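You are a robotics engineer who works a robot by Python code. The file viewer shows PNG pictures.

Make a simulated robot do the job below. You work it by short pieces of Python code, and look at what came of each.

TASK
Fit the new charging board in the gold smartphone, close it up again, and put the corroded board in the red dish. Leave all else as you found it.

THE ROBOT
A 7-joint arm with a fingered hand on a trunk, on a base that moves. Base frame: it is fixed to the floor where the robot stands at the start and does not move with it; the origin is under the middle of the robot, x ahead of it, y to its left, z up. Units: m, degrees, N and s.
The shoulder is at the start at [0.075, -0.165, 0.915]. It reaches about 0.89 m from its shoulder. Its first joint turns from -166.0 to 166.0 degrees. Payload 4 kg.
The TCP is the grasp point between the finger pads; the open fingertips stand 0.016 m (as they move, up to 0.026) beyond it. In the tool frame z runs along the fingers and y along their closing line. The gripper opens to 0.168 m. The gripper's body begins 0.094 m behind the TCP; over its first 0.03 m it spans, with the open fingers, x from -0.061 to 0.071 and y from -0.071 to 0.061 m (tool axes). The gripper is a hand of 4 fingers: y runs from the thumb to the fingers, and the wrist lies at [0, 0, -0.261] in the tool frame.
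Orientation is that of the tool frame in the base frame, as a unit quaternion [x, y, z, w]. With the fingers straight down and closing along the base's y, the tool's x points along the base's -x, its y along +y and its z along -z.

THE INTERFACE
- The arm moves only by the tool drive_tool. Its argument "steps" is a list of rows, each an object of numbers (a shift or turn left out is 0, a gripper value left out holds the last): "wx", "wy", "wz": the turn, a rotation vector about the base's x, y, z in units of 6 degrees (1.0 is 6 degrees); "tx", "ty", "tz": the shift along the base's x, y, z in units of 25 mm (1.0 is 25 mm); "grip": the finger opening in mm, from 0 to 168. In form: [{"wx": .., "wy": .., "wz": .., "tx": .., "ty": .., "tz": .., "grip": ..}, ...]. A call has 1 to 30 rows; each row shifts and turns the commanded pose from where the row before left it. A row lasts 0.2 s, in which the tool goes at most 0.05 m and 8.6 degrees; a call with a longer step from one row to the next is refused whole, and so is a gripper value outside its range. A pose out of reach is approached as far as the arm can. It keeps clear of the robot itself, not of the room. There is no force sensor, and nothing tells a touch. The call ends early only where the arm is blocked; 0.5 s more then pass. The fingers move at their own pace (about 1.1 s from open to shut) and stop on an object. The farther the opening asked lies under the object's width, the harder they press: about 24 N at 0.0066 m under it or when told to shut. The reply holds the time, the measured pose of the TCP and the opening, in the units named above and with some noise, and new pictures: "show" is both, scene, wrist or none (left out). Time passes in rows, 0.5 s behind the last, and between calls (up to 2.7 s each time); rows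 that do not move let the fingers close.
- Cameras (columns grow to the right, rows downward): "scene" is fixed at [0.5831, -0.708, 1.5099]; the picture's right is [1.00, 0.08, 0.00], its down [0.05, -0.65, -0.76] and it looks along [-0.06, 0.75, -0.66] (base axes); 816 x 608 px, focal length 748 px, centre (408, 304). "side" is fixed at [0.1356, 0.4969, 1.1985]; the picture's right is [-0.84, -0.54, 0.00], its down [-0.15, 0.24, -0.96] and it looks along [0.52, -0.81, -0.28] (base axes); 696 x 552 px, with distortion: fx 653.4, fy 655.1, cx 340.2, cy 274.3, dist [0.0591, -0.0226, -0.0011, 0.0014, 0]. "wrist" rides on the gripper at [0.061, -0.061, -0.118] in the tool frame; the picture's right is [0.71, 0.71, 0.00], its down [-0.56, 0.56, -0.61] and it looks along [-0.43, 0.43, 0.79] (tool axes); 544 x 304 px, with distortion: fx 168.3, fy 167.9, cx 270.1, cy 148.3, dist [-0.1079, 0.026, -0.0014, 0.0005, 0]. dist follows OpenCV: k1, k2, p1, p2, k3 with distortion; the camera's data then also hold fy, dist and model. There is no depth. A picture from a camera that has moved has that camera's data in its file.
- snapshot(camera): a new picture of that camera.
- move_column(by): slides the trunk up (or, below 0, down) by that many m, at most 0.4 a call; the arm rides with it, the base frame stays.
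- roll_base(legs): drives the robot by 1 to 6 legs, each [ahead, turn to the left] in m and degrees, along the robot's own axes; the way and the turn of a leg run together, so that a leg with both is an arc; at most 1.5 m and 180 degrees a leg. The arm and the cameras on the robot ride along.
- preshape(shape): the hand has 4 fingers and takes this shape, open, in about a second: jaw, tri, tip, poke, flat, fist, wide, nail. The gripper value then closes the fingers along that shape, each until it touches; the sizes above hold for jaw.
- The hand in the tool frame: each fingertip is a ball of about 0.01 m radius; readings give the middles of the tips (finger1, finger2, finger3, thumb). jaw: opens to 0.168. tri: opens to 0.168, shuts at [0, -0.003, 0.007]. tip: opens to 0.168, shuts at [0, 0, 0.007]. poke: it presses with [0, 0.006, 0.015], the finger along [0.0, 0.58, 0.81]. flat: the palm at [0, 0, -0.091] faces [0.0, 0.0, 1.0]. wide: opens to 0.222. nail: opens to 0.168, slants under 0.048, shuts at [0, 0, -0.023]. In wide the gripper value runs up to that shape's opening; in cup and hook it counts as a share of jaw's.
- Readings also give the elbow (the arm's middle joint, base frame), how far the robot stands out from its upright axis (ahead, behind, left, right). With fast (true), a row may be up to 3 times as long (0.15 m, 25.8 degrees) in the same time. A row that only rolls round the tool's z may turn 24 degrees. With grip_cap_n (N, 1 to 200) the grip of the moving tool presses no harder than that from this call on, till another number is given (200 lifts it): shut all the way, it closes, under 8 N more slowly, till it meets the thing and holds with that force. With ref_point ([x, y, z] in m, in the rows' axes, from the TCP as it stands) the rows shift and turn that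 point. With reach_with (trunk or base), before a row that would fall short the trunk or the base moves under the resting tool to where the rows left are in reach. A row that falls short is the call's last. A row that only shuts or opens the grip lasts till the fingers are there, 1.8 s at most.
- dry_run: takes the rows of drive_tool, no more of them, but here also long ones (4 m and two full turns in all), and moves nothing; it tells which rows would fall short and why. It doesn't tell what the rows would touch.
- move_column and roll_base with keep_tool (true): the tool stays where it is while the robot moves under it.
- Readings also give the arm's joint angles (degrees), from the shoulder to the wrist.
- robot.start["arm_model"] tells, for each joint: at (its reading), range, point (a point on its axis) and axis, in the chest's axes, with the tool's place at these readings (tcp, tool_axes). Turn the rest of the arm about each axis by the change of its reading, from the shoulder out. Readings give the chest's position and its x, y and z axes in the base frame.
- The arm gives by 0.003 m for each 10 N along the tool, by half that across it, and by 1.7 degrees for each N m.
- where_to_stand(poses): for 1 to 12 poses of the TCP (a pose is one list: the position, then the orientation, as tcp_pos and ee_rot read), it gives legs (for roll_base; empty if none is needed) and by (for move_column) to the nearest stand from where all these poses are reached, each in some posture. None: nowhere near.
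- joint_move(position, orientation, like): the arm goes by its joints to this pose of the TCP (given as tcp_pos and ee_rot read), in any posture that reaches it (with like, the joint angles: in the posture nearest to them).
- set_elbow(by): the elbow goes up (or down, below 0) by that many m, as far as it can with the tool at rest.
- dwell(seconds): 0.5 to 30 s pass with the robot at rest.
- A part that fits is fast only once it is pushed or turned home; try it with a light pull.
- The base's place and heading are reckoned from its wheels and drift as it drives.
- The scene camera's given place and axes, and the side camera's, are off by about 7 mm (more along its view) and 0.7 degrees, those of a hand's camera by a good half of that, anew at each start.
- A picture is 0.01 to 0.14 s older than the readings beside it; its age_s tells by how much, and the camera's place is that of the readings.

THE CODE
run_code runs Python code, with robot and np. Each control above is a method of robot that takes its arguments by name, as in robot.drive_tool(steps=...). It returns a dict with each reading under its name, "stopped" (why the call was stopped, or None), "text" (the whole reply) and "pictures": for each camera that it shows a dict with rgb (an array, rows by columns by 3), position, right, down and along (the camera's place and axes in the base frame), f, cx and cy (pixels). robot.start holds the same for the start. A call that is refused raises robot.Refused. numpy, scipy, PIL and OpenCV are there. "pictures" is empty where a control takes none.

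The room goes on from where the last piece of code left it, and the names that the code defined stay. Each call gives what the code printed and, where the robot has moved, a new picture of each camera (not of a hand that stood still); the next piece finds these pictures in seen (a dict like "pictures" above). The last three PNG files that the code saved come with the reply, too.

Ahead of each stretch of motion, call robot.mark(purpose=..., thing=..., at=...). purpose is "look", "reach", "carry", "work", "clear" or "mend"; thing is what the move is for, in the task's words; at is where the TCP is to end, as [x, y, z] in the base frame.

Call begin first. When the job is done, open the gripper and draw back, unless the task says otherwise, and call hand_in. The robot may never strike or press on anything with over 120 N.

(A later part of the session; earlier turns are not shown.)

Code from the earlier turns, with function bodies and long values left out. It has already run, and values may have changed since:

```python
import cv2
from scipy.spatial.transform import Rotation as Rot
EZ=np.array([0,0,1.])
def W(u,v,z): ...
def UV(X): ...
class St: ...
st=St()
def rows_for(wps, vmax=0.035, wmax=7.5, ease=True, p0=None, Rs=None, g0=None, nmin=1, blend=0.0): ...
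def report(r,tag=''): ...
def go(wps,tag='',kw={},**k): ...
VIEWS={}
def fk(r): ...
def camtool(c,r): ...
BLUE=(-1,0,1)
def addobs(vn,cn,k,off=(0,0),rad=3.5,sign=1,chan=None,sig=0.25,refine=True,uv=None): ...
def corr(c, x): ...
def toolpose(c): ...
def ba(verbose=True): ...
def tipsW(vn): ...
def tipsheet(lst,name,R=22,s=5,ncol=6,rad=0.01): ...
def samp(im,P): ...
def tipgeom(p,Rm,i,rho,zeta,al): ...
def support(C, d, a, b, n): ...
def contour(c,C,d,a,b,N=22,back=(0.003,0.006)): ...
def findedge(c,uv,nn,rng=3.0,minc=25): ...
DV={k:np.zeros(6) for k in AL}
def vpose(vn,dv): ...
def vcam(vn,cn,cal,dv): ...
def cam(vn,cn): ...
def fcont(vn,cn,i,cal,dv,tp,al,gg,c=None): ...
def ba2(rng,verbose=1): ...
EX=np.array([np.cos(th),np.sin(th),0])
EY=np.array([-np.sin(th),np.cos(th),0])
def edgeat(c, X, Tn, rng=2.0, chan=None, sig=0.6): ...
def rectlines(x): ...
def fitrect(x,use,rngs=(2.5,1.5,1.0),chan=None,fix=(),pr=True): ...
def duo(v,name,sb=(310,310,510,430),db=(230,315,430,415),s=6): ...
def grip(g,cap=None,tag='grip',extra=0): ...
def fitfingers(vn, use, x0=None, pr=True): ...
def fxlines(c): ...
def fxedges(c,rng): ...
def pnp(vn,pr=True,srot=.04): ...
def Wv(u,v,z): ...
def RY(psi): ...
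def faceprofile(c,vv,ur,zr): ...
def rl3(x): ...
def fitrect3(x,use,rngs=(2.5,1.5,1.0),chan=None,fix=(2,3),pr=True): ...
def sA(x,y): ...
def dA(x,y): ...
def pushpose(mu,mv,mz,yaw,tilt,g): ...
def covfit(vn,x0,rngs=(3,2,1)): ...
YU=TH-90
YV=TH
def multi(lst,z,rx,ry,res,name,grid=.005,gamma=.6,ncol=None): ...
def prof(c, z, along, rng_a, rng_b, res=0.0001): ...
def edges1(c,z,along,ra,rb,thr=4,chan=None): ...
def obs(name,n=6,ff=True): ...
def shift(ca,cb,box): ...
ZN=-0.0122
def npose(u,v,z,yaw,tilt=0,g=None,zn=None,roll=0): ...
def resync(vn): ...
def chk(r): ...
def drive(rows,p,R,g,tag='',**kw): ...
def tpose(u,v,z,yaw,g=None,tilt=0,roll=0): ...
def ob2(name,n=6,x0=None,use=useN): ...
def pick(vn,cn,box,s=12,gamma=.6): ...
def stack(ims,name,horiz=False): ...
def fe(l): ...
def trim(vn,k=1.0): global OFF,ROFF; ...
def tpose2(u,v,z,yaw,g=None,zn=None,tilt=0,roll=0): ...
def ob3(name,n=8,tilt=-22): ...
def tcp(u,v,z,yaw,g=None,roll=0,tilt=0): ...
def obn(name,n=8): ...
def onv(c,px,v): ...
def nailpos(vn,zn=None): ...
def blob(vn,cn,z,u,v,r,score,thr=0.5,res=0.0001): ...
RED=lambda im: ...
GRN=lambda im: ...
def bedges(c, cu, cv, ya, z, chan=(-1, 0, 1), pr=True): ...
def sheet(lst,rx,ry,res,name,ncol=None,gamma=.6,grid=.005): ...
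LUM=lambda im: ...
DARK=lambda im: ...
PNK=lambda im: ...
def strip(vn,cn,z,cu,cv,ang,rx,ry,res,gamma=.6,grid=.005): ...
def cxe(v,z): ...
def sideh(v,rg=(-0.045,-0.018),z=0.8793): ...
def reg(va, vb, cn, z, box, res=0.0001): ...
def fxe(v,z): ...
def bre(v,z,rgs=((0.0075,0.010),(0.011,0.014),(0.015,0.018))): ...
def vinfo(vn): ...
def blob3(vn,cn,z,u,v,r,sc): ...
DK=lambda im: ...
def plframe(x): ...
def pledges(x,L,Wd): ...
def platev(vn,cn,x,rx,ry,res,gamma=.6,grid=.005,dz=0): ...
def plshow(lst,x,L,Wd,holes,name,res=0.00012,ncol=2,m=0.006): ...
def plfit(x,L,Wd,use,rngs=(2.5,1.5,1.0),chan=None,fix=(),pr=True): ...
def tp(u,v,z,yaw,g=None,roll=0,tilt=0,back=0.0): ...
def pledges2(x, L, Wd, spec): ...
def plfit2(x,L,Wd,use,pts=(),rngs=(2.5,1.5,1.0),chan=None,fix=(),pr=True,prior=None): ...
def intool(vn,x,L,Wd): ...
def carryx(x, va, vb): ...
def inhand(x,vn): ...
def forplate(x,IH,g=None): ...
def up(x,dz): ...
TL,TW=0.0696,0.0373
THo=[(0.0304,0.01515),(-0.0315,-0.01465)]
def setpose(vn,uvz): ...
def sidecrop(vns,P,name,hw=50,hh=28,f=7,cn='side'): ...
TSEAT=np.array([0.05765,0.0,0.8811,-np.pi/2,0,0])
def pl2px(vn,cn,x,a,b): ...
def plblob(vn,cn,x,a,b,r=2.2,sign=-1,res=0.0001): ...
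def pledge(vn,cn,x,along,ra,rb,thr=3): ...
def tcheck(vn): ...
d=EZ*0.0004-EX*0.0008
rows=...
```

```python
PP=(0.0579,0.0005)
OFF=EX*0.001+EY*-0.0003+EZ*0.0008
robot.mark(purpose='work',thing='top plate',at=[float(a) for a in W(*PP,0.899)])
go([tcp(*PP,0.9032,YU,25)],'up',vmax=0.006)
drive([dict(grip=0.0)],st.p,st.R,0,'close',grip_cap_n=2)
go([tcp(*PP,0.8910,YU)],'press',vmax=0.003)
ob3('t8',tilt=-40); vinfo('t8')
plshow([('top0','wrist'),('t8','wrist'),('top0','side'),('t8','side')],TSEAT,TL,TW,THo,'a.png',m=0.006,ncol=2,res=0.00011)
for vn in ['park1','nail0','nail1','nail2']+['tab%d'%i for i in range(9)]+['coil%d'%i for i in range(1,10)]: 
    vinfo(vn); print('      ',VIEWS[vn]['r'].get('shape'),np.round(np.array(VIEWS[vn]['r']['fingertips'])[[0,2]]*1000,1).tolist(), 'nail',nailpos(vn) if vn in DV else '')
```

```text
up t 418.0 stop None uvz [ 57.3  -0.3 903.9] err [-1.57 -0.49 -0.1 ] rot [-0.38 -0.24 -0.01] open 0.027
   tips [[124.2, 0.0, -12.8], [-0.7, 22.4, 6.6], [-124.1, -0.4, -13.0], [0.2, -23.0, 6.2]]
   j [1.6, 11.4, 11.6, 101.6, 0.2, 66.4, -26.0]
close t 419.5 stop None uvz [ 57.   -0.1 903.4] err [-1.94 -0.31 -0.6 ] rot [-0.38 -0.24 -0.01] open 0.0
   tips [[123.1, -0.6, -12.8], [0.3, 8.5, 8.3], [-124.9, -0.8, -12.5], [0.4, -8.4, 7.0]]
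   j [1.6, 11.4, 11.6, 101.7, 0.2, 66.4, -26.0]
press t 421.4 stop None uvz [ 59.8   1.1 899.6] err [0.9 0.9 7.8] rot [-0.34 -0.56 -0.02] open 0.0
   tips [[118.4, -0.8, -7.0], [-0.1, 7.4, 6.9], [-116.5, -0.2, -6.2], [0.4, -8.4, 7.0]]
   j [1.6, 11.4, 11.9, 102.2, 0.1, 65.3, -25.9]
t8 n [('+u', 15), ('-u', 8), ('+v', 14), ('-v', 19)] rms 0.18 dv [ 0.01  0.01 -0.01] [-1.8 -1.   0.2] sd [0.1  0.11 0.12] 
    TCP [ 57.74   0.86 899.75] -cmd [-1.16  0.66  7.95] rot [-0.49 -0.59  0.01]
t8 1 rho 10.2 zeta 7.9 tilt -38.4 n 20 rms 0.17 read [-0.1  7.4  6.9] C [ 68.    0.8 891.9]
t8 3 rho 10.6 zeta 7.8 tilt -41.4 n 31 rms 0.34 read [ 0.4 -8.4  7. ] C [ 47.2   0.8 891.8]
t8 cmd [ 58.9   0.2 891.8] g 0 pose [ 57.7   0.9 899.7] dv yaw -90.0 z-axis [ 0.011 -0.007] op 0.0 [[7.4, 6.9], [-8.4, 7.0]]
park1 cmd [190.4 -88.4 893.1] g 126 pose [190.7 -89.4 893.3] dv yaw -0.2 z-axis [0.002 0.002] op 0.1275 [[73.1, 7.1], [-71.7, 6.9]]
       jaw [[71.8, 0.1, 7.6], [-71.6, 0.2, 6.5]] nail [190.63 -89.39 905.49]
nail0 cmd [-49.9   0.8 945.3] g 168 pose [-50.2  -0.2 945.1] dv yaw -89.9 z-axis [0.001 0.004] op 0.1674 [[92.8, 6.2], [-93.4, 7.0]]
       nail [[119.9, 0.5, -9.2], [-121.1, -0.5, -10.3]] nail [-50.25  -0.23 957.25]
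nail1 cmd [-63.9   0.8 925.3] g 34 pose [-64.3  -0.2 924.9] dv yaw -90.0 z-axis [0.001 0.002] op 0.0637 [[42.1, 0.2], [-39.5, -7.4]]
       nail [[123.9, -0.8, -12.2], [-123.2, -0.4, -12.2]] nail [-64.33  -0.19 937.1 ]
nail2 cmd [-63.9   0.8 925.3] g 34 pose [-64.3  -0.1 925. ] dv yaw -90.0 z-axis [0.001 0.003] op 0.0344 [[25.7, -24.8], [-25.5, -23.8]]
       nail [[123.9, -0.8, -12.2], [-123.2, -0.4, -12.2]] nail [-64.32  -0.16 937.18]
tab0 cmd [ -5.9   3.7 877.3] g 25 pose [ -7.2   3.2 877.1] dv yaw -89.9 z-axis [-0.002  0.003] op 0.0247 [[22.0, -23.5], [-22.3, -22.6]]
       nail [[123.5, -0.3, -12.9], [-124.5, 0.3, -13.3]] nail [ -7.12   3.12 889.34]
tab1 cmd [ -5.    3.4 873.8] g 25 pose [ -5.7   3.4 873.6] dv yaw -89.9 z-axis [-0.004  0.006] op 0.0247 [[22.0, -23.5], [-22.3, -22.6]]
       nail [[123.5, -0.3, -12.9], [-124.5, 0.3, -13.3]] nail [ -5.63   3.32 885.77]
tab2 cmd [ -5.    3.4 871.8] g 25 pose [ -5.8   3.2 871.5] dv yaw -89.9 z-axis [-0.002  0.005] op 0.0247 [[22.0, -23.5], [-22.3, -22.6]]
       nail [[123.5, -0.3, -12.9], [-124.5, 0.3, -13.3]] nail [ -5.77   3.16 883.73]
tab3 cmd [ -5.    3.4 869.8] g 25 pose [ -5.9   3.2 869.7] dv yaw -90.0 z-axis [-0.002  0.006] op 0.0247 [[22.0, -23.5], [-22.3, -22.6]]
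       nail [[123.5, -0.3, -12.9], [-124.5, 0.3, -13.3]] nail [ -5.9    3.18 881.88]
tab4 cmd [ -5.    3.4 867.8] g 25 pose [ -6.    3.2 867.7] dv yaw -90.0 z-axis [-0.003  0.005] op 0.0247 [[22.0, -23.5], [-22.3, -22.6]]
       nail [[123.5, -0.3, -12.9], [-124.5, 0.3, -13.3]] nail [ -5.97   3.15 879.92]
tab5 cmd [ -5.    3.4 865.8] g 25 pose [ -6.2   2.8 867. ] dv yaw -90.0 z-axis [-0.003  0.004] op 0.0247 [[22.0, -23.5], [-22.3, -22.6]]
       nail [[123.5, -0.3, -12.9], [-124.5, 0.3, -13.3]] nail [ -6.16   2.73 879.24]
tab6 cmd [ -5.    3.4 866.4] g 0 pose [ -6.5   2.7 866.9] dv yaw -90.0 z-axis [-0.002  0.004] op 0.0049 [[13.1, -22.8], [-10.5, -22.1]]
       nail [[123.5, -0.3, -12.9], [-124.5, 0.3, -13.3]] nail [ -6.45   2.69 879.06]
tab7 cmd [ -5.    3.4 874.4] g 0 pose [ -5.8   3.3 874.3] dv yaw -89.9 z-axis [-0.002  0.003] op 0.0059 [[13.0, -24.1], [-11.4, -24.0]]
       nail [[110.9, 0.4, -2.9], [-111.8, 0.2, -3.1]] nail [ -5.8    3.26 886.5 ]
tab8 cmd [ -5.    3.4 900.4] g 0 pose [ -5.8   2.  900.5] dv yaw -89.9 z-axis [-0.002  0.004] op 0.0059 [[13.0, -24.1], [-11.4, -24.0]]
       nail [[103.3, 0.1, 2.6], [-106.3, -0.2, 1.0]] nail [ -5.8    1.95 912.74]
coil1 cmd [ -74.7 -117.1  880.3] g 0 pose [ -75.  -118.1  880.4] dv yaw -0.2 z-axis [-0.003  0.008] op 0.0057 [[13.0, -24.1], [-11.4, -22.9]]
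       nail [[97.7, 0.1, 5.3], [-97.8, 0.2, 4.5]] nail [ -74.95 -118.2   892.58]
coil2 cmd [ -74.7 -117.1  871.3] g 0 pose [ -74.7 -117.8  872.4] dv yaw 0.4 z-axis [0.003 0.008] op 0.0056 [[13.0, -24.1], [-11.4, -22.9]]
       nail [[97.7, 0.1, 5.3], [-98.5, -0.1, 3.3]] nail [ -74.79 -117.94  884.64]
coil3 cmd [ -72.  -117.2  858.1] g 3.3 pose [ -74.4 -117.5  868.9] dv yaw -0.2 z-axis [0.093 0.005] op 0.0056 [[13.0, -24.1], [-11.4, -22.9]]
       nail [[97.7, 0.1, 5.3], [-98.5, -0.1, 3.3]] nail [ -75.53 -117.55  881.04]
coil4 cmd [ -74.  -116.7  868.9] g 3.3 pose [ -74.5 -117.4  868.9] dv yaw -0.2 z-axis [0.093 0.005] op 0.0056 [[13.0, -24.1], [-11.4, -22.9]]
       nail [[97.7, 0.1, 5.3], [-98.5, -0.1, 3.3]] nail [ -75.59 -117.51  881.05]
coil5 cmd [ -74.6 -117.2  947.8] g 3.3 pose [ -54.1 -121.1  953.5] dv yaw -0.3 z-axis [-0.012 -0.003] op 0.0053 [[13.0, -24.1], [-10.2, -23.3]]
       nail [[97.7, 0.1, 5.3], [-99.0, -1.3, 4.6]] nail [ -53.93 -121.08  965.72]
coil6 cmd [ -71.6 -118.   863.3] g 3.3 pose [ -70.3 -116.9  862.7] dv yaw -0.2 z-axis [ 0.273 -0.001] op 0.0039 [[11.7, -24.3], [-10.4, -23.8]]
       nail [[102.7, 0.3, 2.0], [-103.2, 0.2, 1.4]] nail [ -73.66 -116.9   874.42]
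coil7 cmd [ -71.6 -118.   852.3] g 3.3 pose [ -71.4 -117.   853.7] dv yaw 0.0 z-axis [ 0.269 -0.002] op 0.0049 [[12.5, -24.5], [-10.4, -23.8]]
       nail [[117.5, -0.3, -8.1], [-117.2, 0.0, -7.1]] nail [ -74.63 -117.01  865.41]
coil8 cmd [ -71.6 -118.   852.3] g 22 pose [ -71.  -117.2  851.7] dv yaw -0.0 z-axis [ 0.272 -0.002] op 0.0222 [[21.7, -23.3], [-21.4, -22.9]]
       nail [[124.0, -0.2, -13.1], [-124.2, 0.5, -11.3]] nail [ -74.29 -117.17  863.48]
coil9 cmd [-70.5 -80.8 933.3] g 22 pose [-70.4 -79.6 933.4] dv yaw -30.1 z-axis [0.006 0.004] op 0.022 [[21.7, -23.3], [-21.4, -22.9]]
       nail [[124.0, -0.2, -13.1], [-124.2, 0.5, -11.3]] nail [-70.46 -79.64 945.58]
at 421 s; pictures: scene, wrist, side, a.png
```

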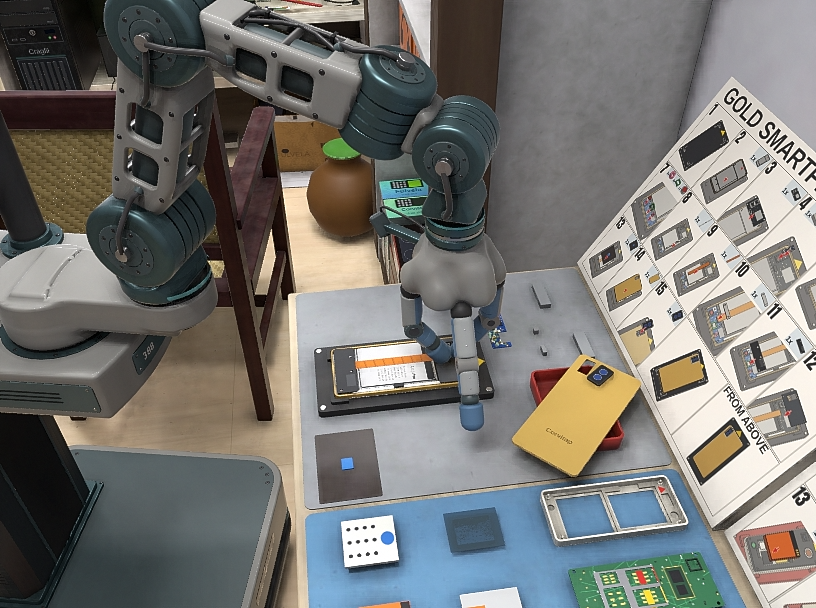

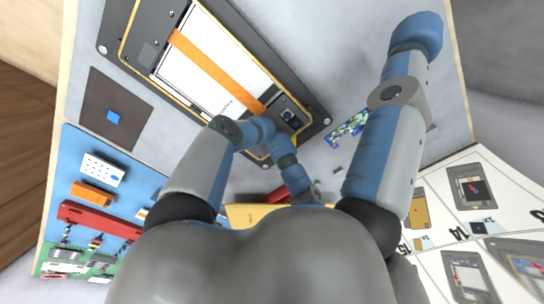

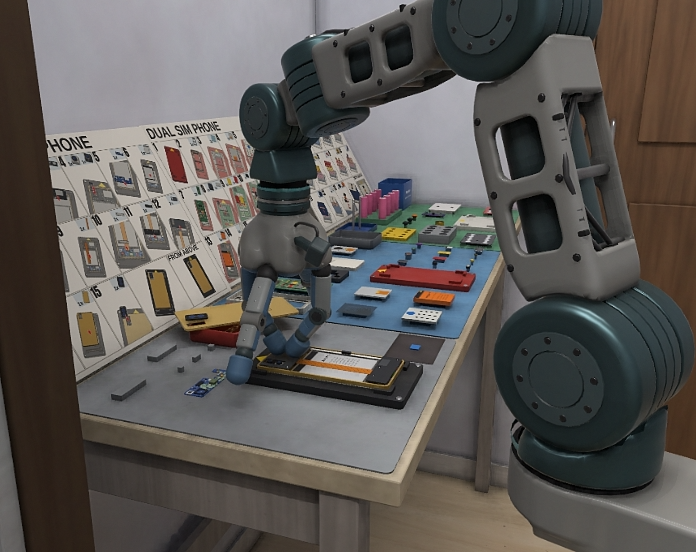

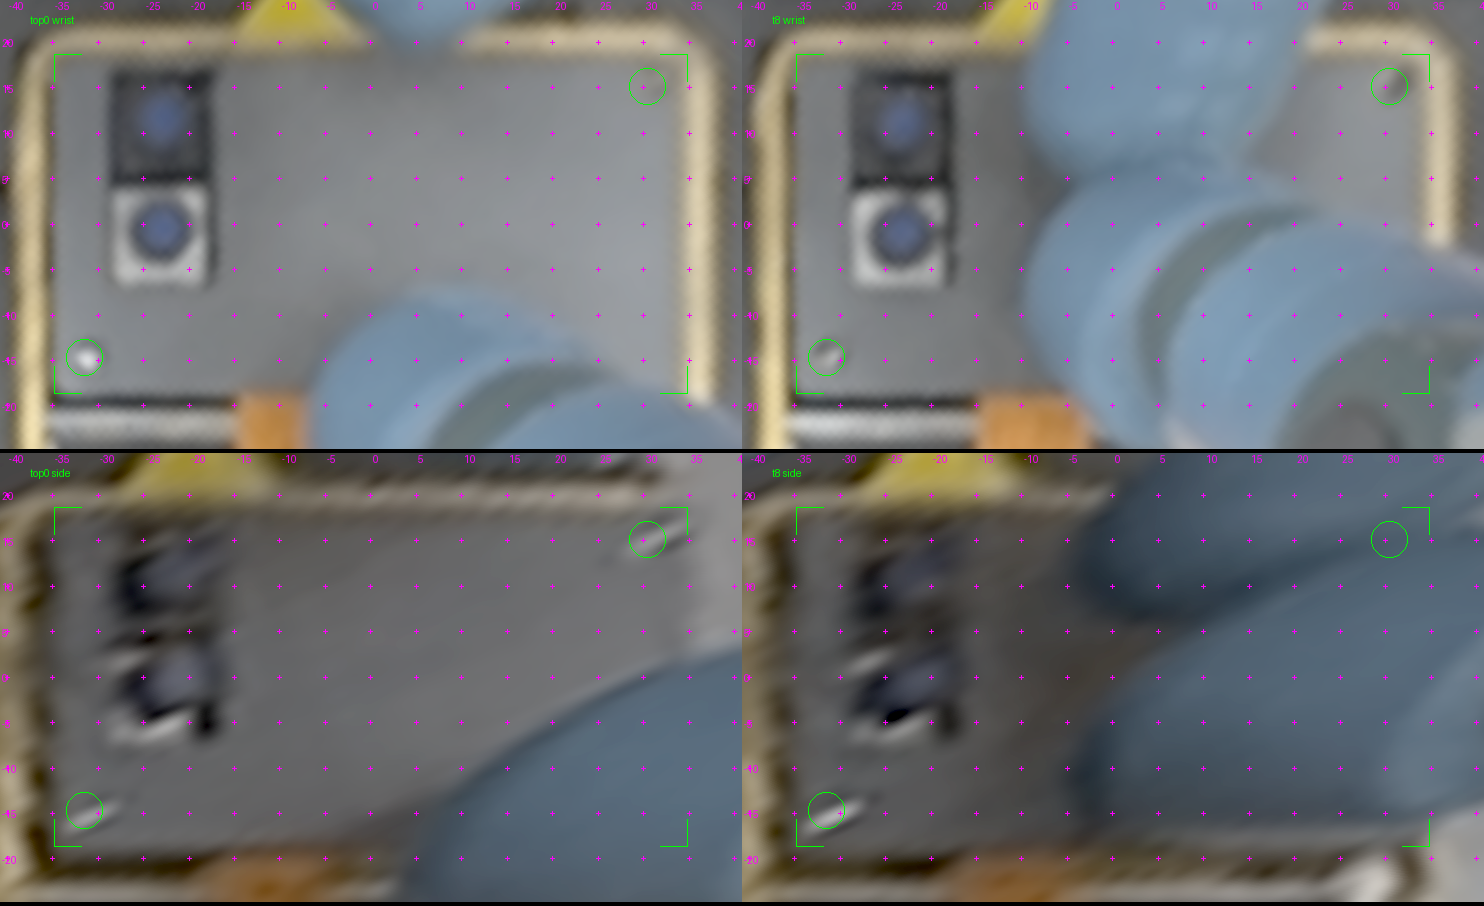

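```python
sheet([('park1','scene',0.880),('nail2','wrist',0.880),('park1','side',0.880),('t0','scene',0.8795)],(-0.06,0.048),(-0.042,0.042),0.00015,'a.png',ncol=2)
sheet([('t0','scene',0.8626),('s5','wrist',0.8626)],(-0.115,-0.035),(-0.17,-0.068),0.00015,'b.png',ncol=2)
CL,CW=0.086,0.062
print('tab parked',blob('t0','scene',0.8647,-0.074,-0.118,0.012,BLUE),blob('s5','wrist',0.8647,-0.074,-0.118,0.012,BLUE),blob('t7','wrist',0.8647,-0.074,-0.118,0.012,BLUE))
print('tab orig',blob('park1','scene',0.8822,-0.006,0.003,0.012,BLUE),blob('nail2','wrist',0.8822,-0.006,0.003,0.012,BLUE),blob('tab0','wrist',0.8822,-0.006,0.003,0.012,BLUE))
CA=[('+l',-27,27),('-l',-27,27),('+w',-38,38),('-w',-38,38)]
XC=plfit2([-0.0745,-0.118,0.8626,np.pi/2,0,0],CL,CW,[(cam('t0','scene'),CA),(cam('s5','wrist'),CA)],fix=(2,4,5))
```

```text
Traceback (most recent call last):
  File "code255", line 4, in <module>
    print('tab parked',blob('t0','scene',0.8647,-0.074,-0.118,0.012,BLUE),blob('s5','wrist',0.8647,-0.074,-0.118,0.012,BLUE),blob('t7','wrist',0.8647,-0.074,-0.118,0.012,BLUE))
                       ~~~~^^^^^^^^^^^^^^^^^^^^^^^^^^^^^^^^^^^^^^^^^^^^^^
  File "code130", line 3, in blob
    s=score(im); s=np.clip(s-thr*s.max(),0,None); s=np.minimum(s,0.25*s.max())
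TypeError: 'tuple' object is not callable
at 421 s; pictures: a.png, b.png
```

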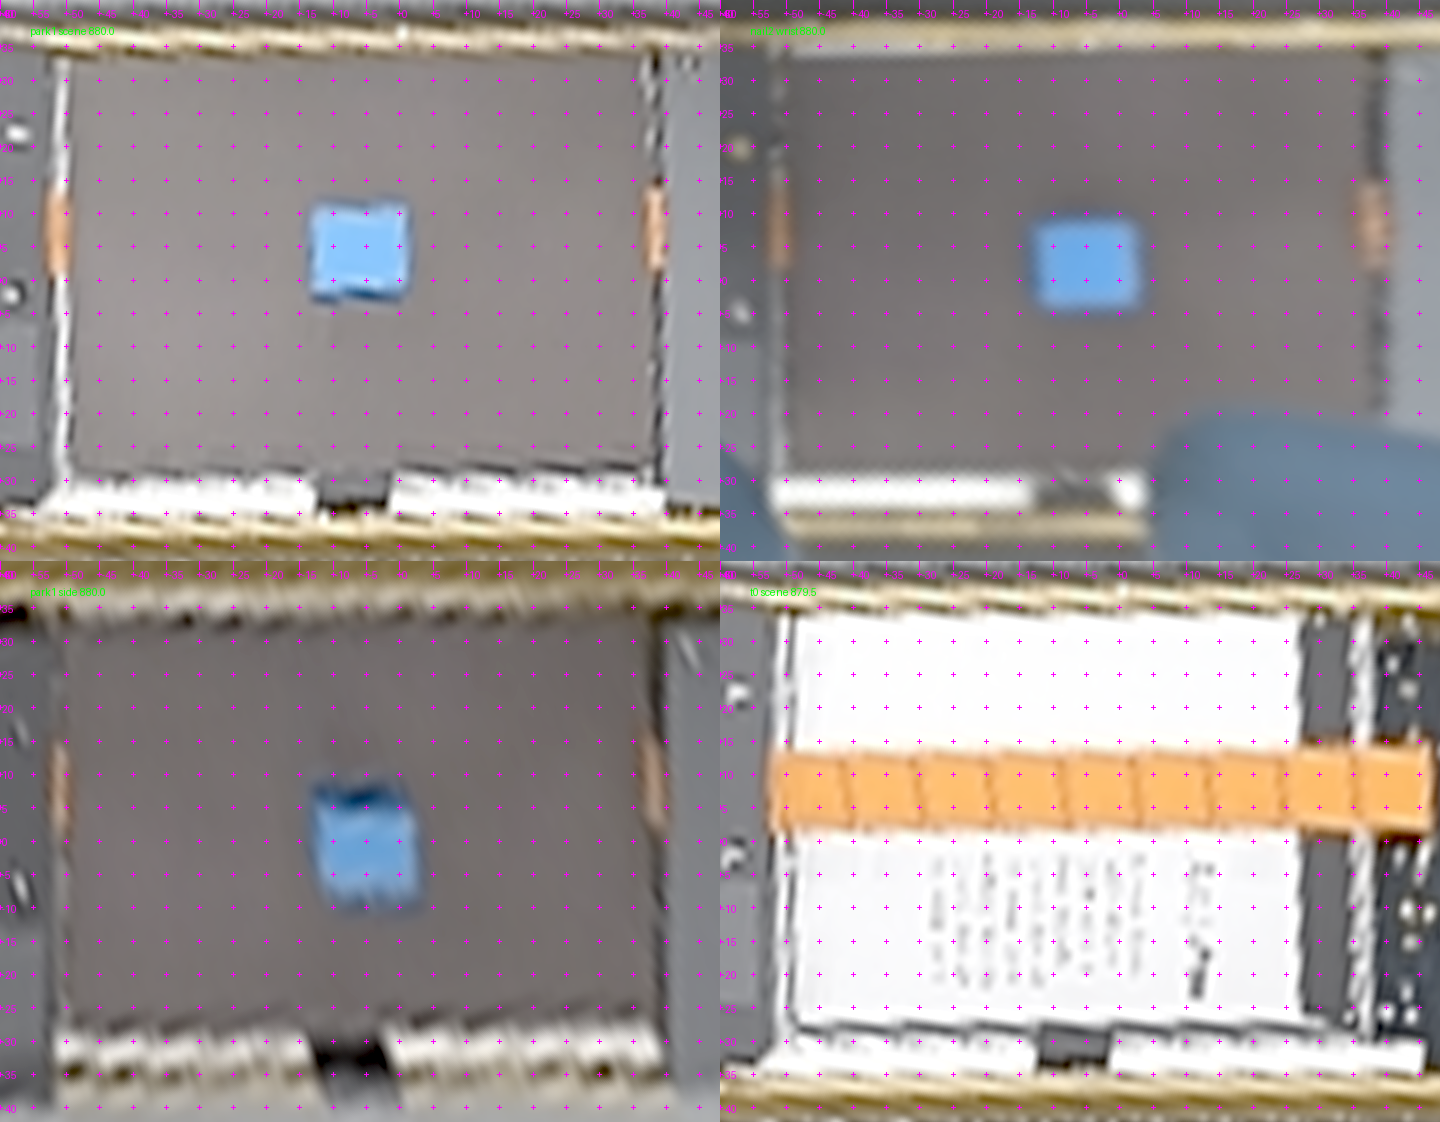

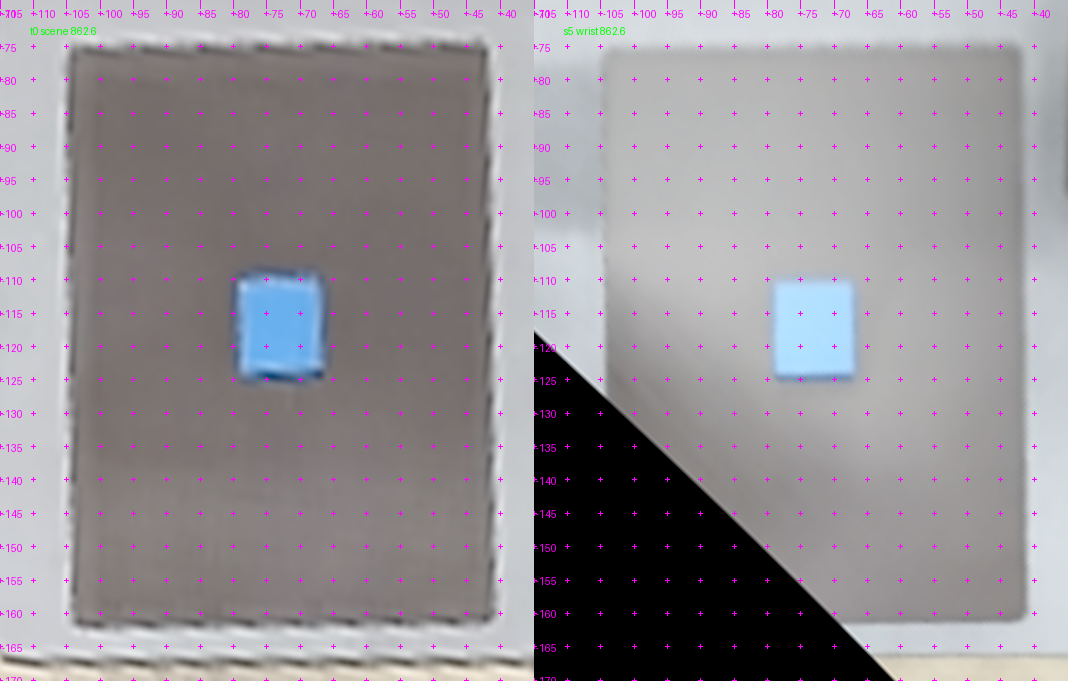

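```python
print(ZN)
OFF=EX*0.0003+EY*0.0003+EZ*0.0015; ROFF=Rot.from_rotvec(np.radians([-0.05,0.25,0.1]))
CG=(-0.0731,-0.118)
tgt=npose(*CG,0.8633,YV+0.5,tilt=-8,g=14)
first=[tcp(0.0575,0.0,0.910,YU,0),tcp(0.040,-0.015,0.926,YU+12,0)]
wps=[npose(-0.055,-0.098,0.915,YV-10,tilt=-7,g=14),npose(-0.072,-0.117,0.885,YV+0.5,tilt=-8,g=14),npose(*CG,0.8705,YV+0.5,tilt=-8,g=14)]
rows=rows_for(first+wps+[tgt],vmax=0.03)[0]; print(len(rows)); print(robot.dry_run(steps=[{k:v for k,v in r.items() if k!='grip'} for r in rows])['text'][:500])
```

```text
-0.0122
16
every row is in reach
fingertips at the last pose, as now bent (base frame): [[0.367, -0.258, 0.843], [0.481, -0.224, 0.845], [0.594, -0.205, 0.874], [0.485, -0.239, 0.845]]
at 421 s; pictures: scene, wrist, side
```

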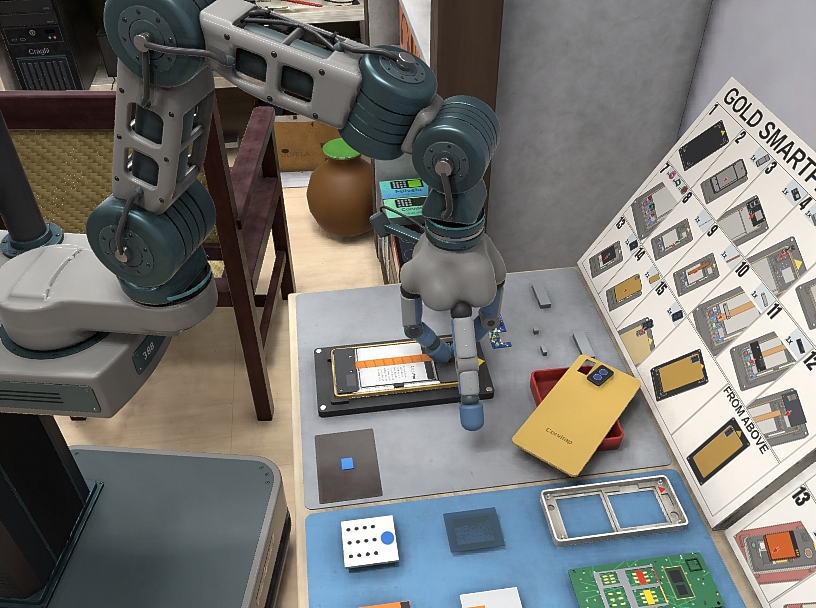

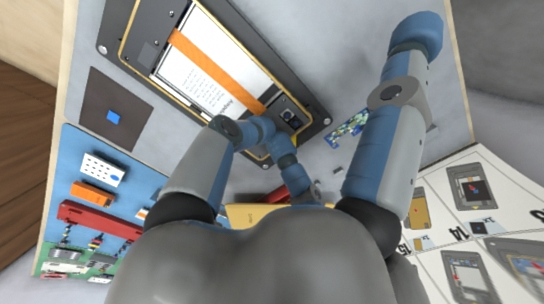

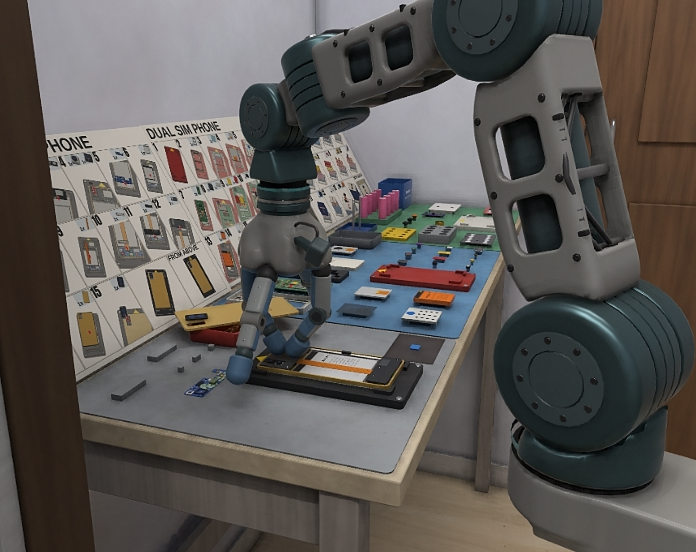

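```python
robot.mark(purpose='reach',thing='charging coil',at=[float(a) for a in tgt[0]])
go(first,'up',vmax=0.02)
r=robot.preshape(shape='nail'); st.g=168; report(r,'nail')
rows,p,R,g=rows_for(wps,vmax=0.03,g0=14)
for q in rows: q['grip']=14.0
drive(rows,p,R,14,'tocoil',grip_cap_n=1.4)
obn('k0'); vinfo('k0'); print(nailpos('k0'))
BL=lambda im: np.clip(im[...,2]-im[...,0],0,None)
sheet([('k0','wrist',0.8647),('k0','scene',0.8647)],(-0.115,-0.035),(-0.17,-0.068),0.00015,'a.png',ncol=2)
sheet([('park1','scene',0.8811),('k0','scene',0.8811),('park1','side',0.8811),('k0','side',0.8811)],(0.032,0.084),(-0.042,0.042),0.00015,'b.png')
```

```text
up t 422.9 stop None uvz [ 38.5 -15.  926.5] err [-1.79 -0.3  -1.  ] rot [-0.24 -0.06  0.04] open 0.0
   tips [[115.9, 0.0, -5.7], [0.1, 6.7, 8.0], [-116.5, -0.2, -6.2], [0.4, -8.4, 7.0]]
   j [5.3, 9.3, 8.2, 101.3, 0.8, 70.7, -40.3]
nail t 424.2 stop None uvz [ 38.9 -14.7 926.7] err [-1.41  0.03 -0.8 ] rot [-0.18  0.03 -0.12] open 0.167
   tips [[124.3, 0.6, -12.2], [0.3, 88.8, 7.9], [-122.7, 0.3, -11.4], [-0.2, -88.4, 8.1]]
tocoil t 427.5 stop None uvz [ -72.2 -118.8  859.3] err [-1.06 -1.12 -0.62] rot [ 0.24  0.04 -0.11] open 0.0142
   tips [[123.5, -0.4, -11.4], [-0.4, 16.5, -22.6], [-124.0, 0.3, -12.9], [0.6, -15.7, -23.4]]
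   j [32.0, 1.9, 0.6, 125.5, -8.7, 48.3, -130.5]
k0 n [('-u', 3), ('+v', 1), ('-v', 19)] rms 0.16 dv [-0.    0.01 -0.01] [ 0.4 -0.6 -0.5] sd [0.27 0.63 0.5 ] 
    TCP [ -72.02 -117.89  858.7 ] -cmd [-0.92 -0.21 -1.22] rot [ 0.12 -0.03  0.01]
k0 1 rho 19.4 zeta -21.6 tilt -82.7 n 27 rms 0.25 read [ -0.4  16.5 -22.6] C [-75.2 -98.6 880.1]
k0 3 rho 17.6 zeta -21.0 tilt -74.4 n 29 rms 0.29 read [  0.6 -15.7 -23.4] C [ -74.7 -135.6  879.4]
k0 cmd [ -71.1 -117.7  859.9] g 14 pose [ -72.  -117.9  858.7] dv yaw 0.6 z-axis [0.136 0.004] op 0.0142 [[16.5, -22.6], [-15.7, -23.4]]
[ -73.68 -117.94  870.78]
at 427 s; pictures: scene, wrist, side, a.png, b.png
```

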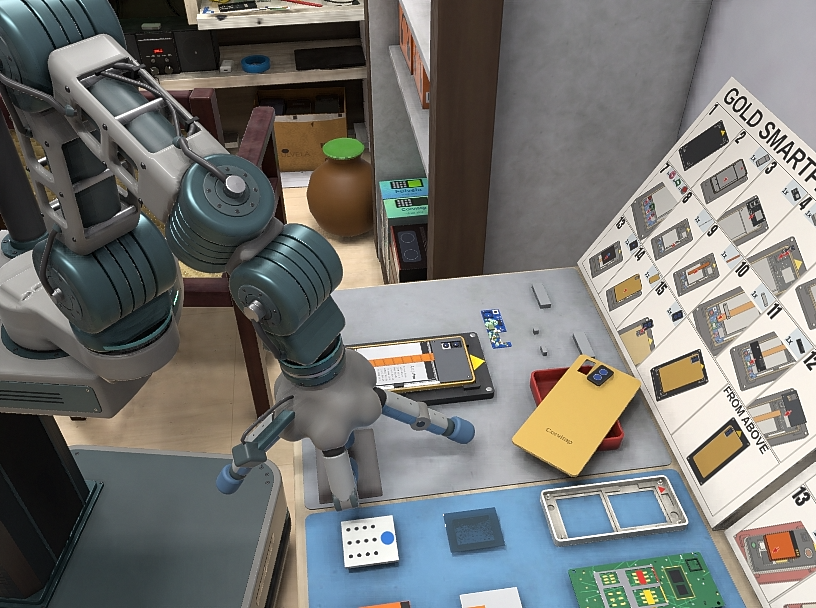

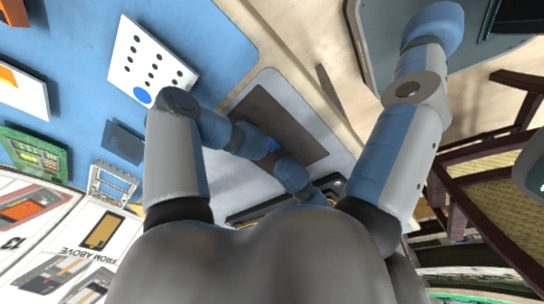

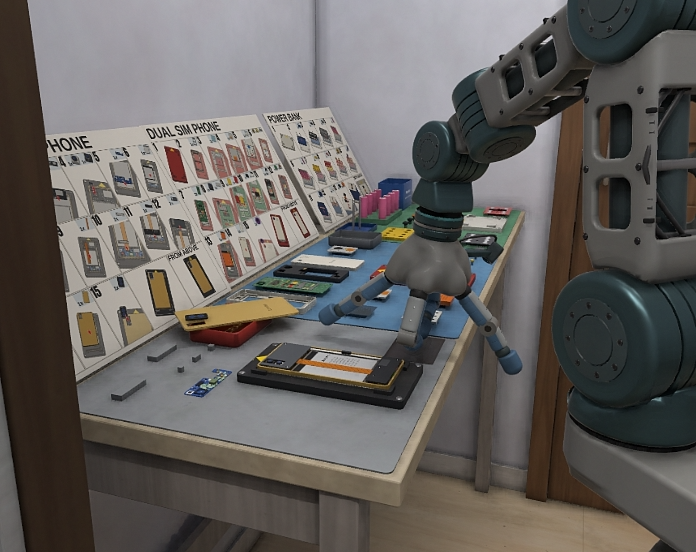

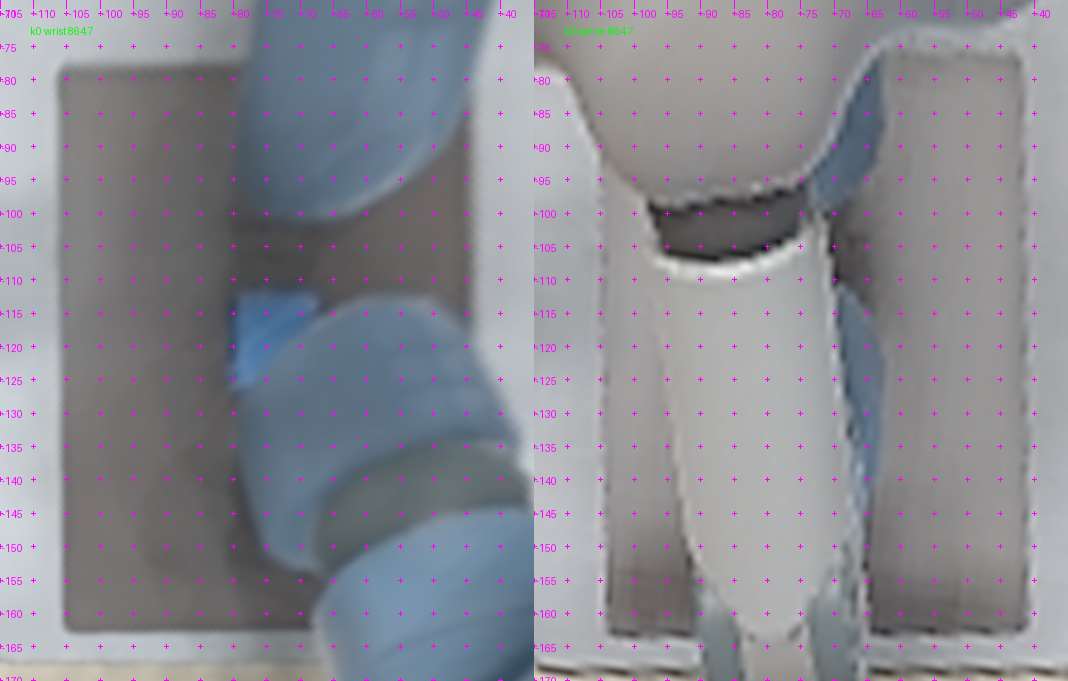

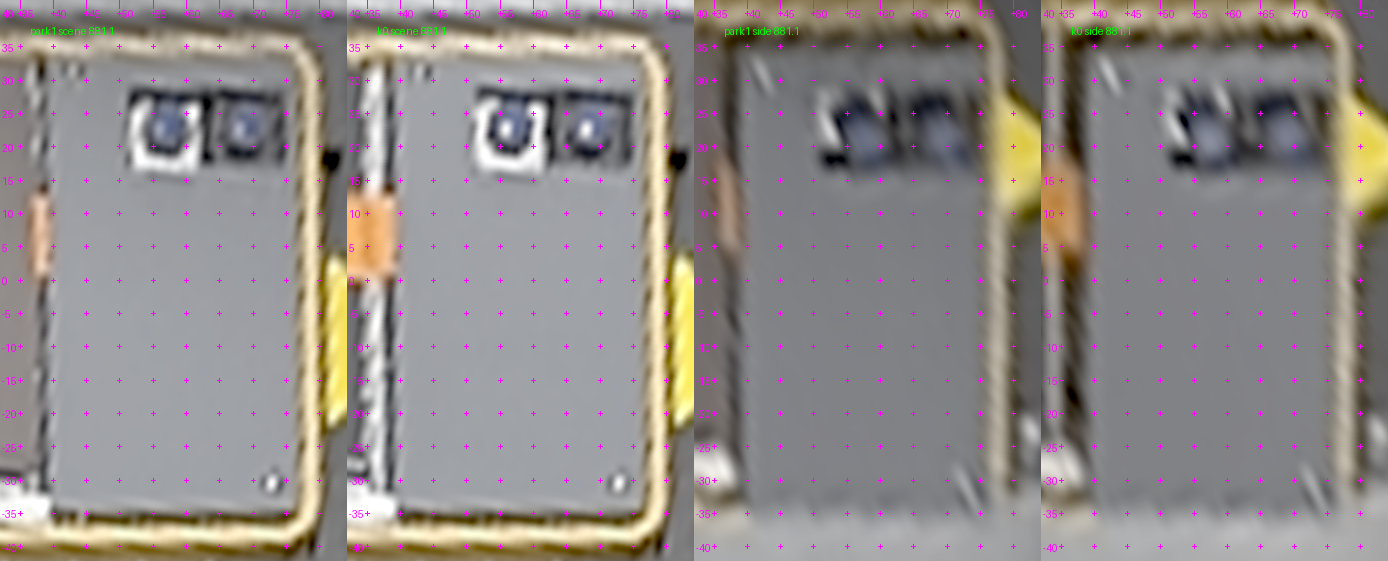

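```python
go([(st.p-EY*0.0012+EX*0.0003-EZ*0.0079,None,None)],'down',vmax=0.003)
obn('k1'); vinfo('k1'); print(nailpos('k1'))
XK1=plfit2([-0.0735,-0.1185,0.8626,np.pi/2,0,0],0.0865,0.063,[(cam('k1','wrist'),[('+w',-38,38),('-l',-3,28),('+l',8,28),('-w',5,22)])],prior=[5e-3,5e-3,.6e-3,.1,1e-3,1e-3])
sheet([('k1','wrist',0.8647),('k1','scene',0.8647)],(-0.115,-0.035),(-0.17,-0.068),0.00015,'a.png',ncol=2)
```

```text
down t 428.8 stop None uvz [ -72.  -120.1  850.9] err [-1.23 -1.18 -1.12] rot [ 0.24  0.04 -0.11] open 0.0145
   tips [[123.7, 0.5, -12.4], [-0.4, 16.5, -22.6], [-124.0, 0.3, -12.9], [0.6, -15.7, -23.4]]
   j [32.1, 1.9, 1.6, 126.1, -8.4, 46.7, -130.8]
k1 n [('+v', 1), ('-v', 18)] rms 0.13 dv [-0.  0. -0.] [ 0.  -0.2 -0.5] sd [0.79 0.64 0.49] 
    TCP [ -72.18 -119.17  851.45] -cmd [-1.37 -0.28 -0.57] rot [ 0.04  0.05 -0.01]
k1 1 rho 18.9 zeta -21.3 tilt -70.6 n 27 rms 0.26 read [ -0.4  16.5 -22.6] C [ -75.2 -100.3  872.6]
k1 3 rho 17.8 zeta -20.6 tilt -69.5 n 25 rms 0.29 read [  0.6 -15.7 -23.4] C [ -74.8 -137.   871.9]
k1 cmd [ -70.8 -118.9  852. ] g 14 pose [ -72.2 -119.2  851.4] dv yaw 0.6 z-axis [0.134 0.002] op 0.0145 [[16.5, -22.6], [-15.7, -23.4]]
[ -73.81 -119.2   863.54]
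+w 0.00/0.09 -l -0.00/0.29 +l -0.04/0.08 -w 0.04/0.06 | 
 c [ -74.28 -119.32  863.5 ] ypr [90.72  0.   -0.01]
at 429 s; pictures: scene, wrist, side, a.png
```

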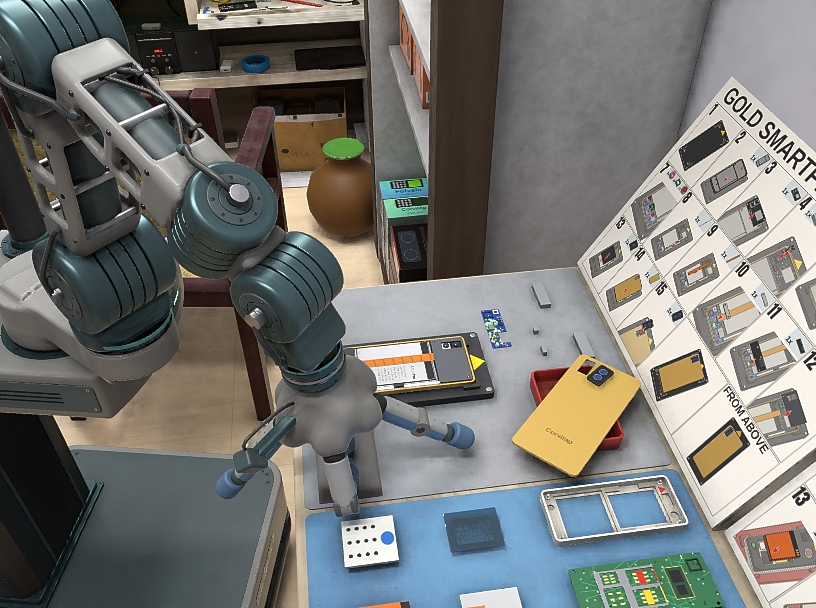

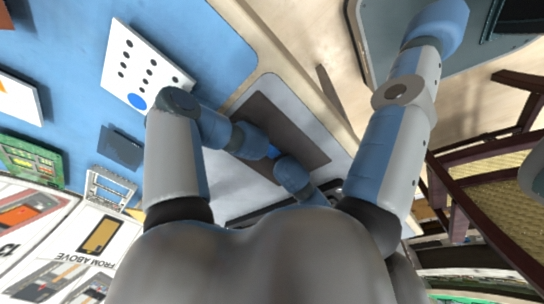

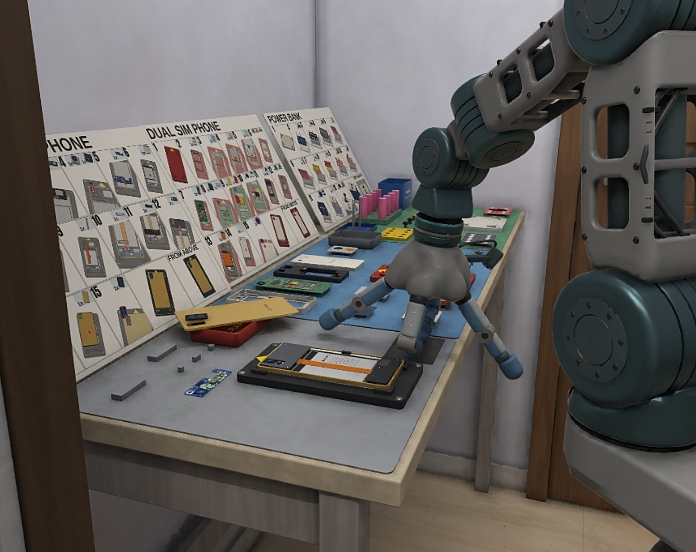

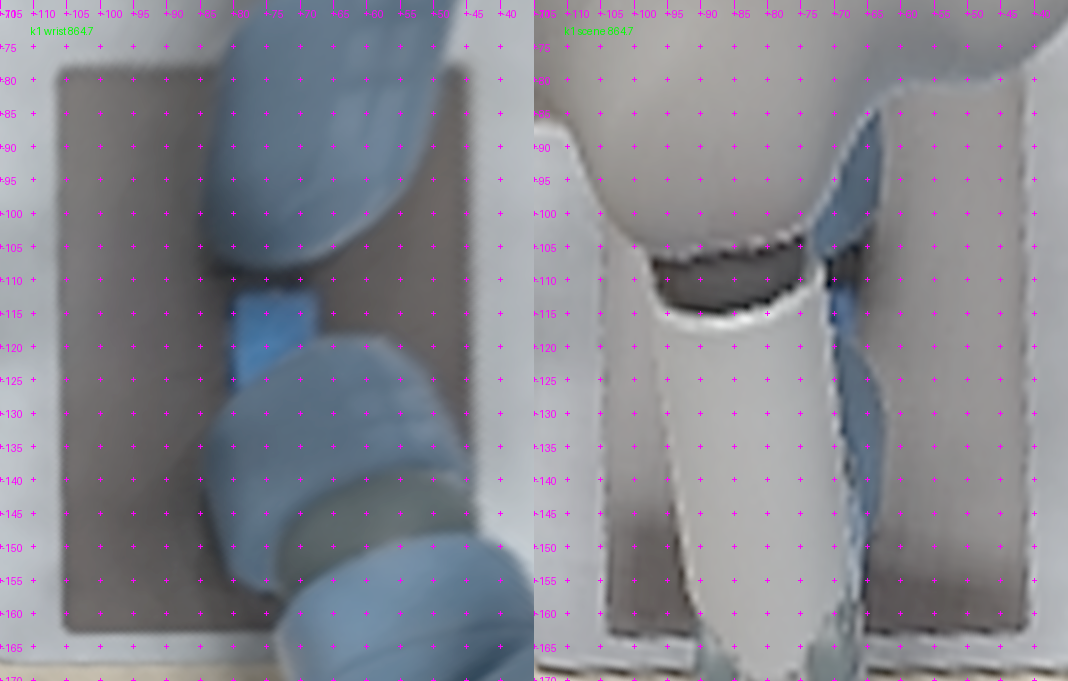

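```python
ims=[]
for vn in ['start','t0','k0','k1']:
    im=VIEWS[vn]['scene']['f32'][480:580,315:415]
    ims.append(cv2.resize(im.astype(np.uint8),None,fx=4,fy=4,interpolation=cv2.INTER_CUBIC))
stack(ims,'a.png',True)
for vn in ['t0','k0','k1']: print(vn,reg('start',vn,'scene',0.87,(-0.10,-0.03,-0.26,-0.205),res=0.0002))
```

```text
t0 (0.0, -0.0, 1.0)
k0 (0.0, -0.0, 0.99)
k1 (0.0, -0.0, 0.99)
at 429 s; pictures: a.png
```

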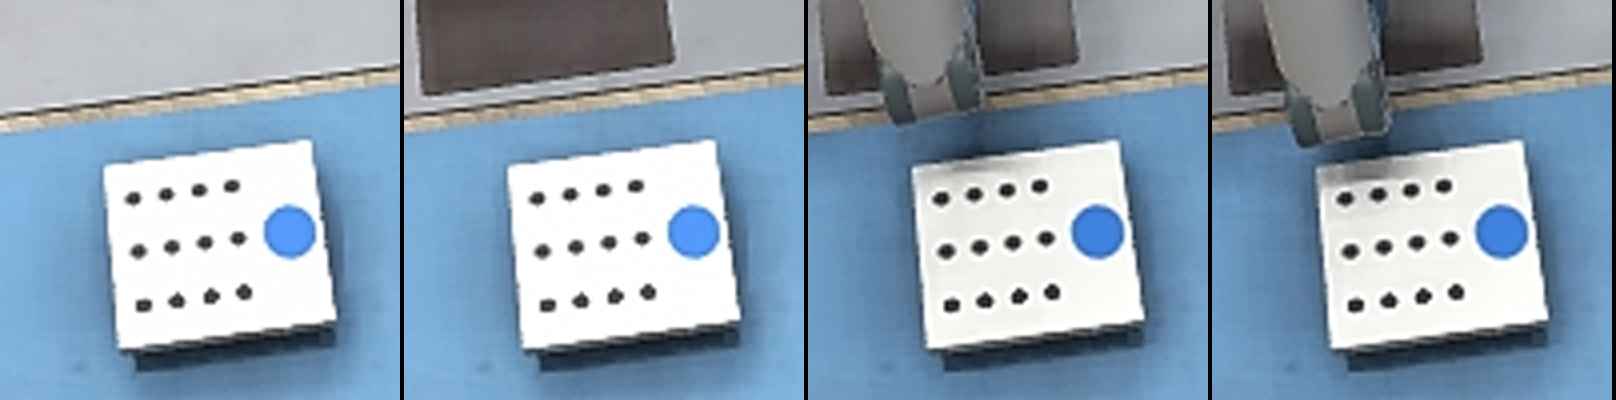

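```python
grip(0,1.8,extra=2)
t=np.array(st.last['fingertips']); s=(t[1,1]-t[3,1])*1000; print('sum',s)
if 21.5<s<27.5:
    robot.mark(purpose='carry',thing='charging coil',at=[float(a) for a in W(-0.0062,0.0028,0.868)])
    go([(st.p+EZ*0.012,None,None)],'lift',vmax=0.005)
obn('k2'); vinfo('k2'); print(nailpos('k2'))
x=carryx(XK1,'k1','k2')
XK2=plfit2(x,0.0865,0.063,[(cam('k2','wrist'),[('+w',-38,38),('-l',-3,28),('+l',8,28),('-w',5,22)]),(cam('k2','scene'),[('+w',-38,0),('-w',-38,25),('-l',-29,-12),('-l',20,29)])],prior=[5e-3,5e-3,3e-3,.1,.05,.05])
plshow([('k2','wrist'),('k2','scene')],XK2,0.0865,0.063,[],'a.png',res=0.00015)
sidecrop(['k1','k2'],W(-0.074,-0.118,0.872),'b.png')
```

```text
grip t 430.1 stop None uvz [ -72.1 -119.9  851.2] err [-1.29 -0.97 -0.82] rot [ 0.24  0.04 -0.11] open 0.0047
   tips [[121.4, 0.1, -10.1], [-0.3, 12.8, -22.9], [-120.8, 0.0, -10.3], [0.1, -12.2, -22.9]]
   j [32.1, 1.9, 1.6, 126.1, -8.4, 46.8, -130.8]
sum 25.0
lift t 431.4 stop None uvz [ -71.7 -118.7  863.9] err [-0.92  0.18 -0.12] rot [ 0.24  0.04 -0.11] open 0.0047
   tips [[119.6, 0.4, -9.4], [-0.3, 12.8, -22.9], [-120.0, -0.4, -8.8], [0.1, -12.2, -22.9]]
   j [32.1, 1.9, 0.1, 125.0, -8.8, 49.3, -130.3]
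k2 n [('+u', 3), ('-u', 1), ('+v', 1), ('-v', 21)] rms 0.21 dv [-0.01  0.02 -0.01] [-0.1 -0.5 -1.3] sd [0.39 0.49 0.38] 
    TCP [ -72.11 -117.94  862.92] -cmd [-1.31  0.95 -1.1 ] rot [ 0.1  -0.07  0.04]
k2 1 rho 15.0 zeta -20.9 tilt -67.4 n 22 rms 0.28 read [ -0.3  12.8 -22.9] C [ -75.1 -103.   883.6]
k2 3 rho 13.3 zeta -20.4 tilt -67.8 n 26 rms 0.36 read [  0.1 -12.2 -22.9] C [ -74.7 -131.3  883.1]
k2 cmd [ -70.8 -118.9  864. ] g 0 pose [ -72.1 -117.9  862.9] dv yaw 0.6 z-axis [0.136 0.003] op 0.0047 [[12.8, -22.9], [-12.2, -22.9]]
[ -73.77 -117.98  875.01]
+w -0.13/0.39 -l -0.25/0.29 +l 0.24/0.17 -w -0.12/0.07 | +w -0.23/0.38 -w 0.38/0.28 -l 0.25/0.12 -l 0.47/0.67 | 
 c [ -73.49 -117.63  873.75] ypr [90.87  0.63 -0.8 ]
at 431 s; pictures: scene, wrist, side, a.png, b.png
```

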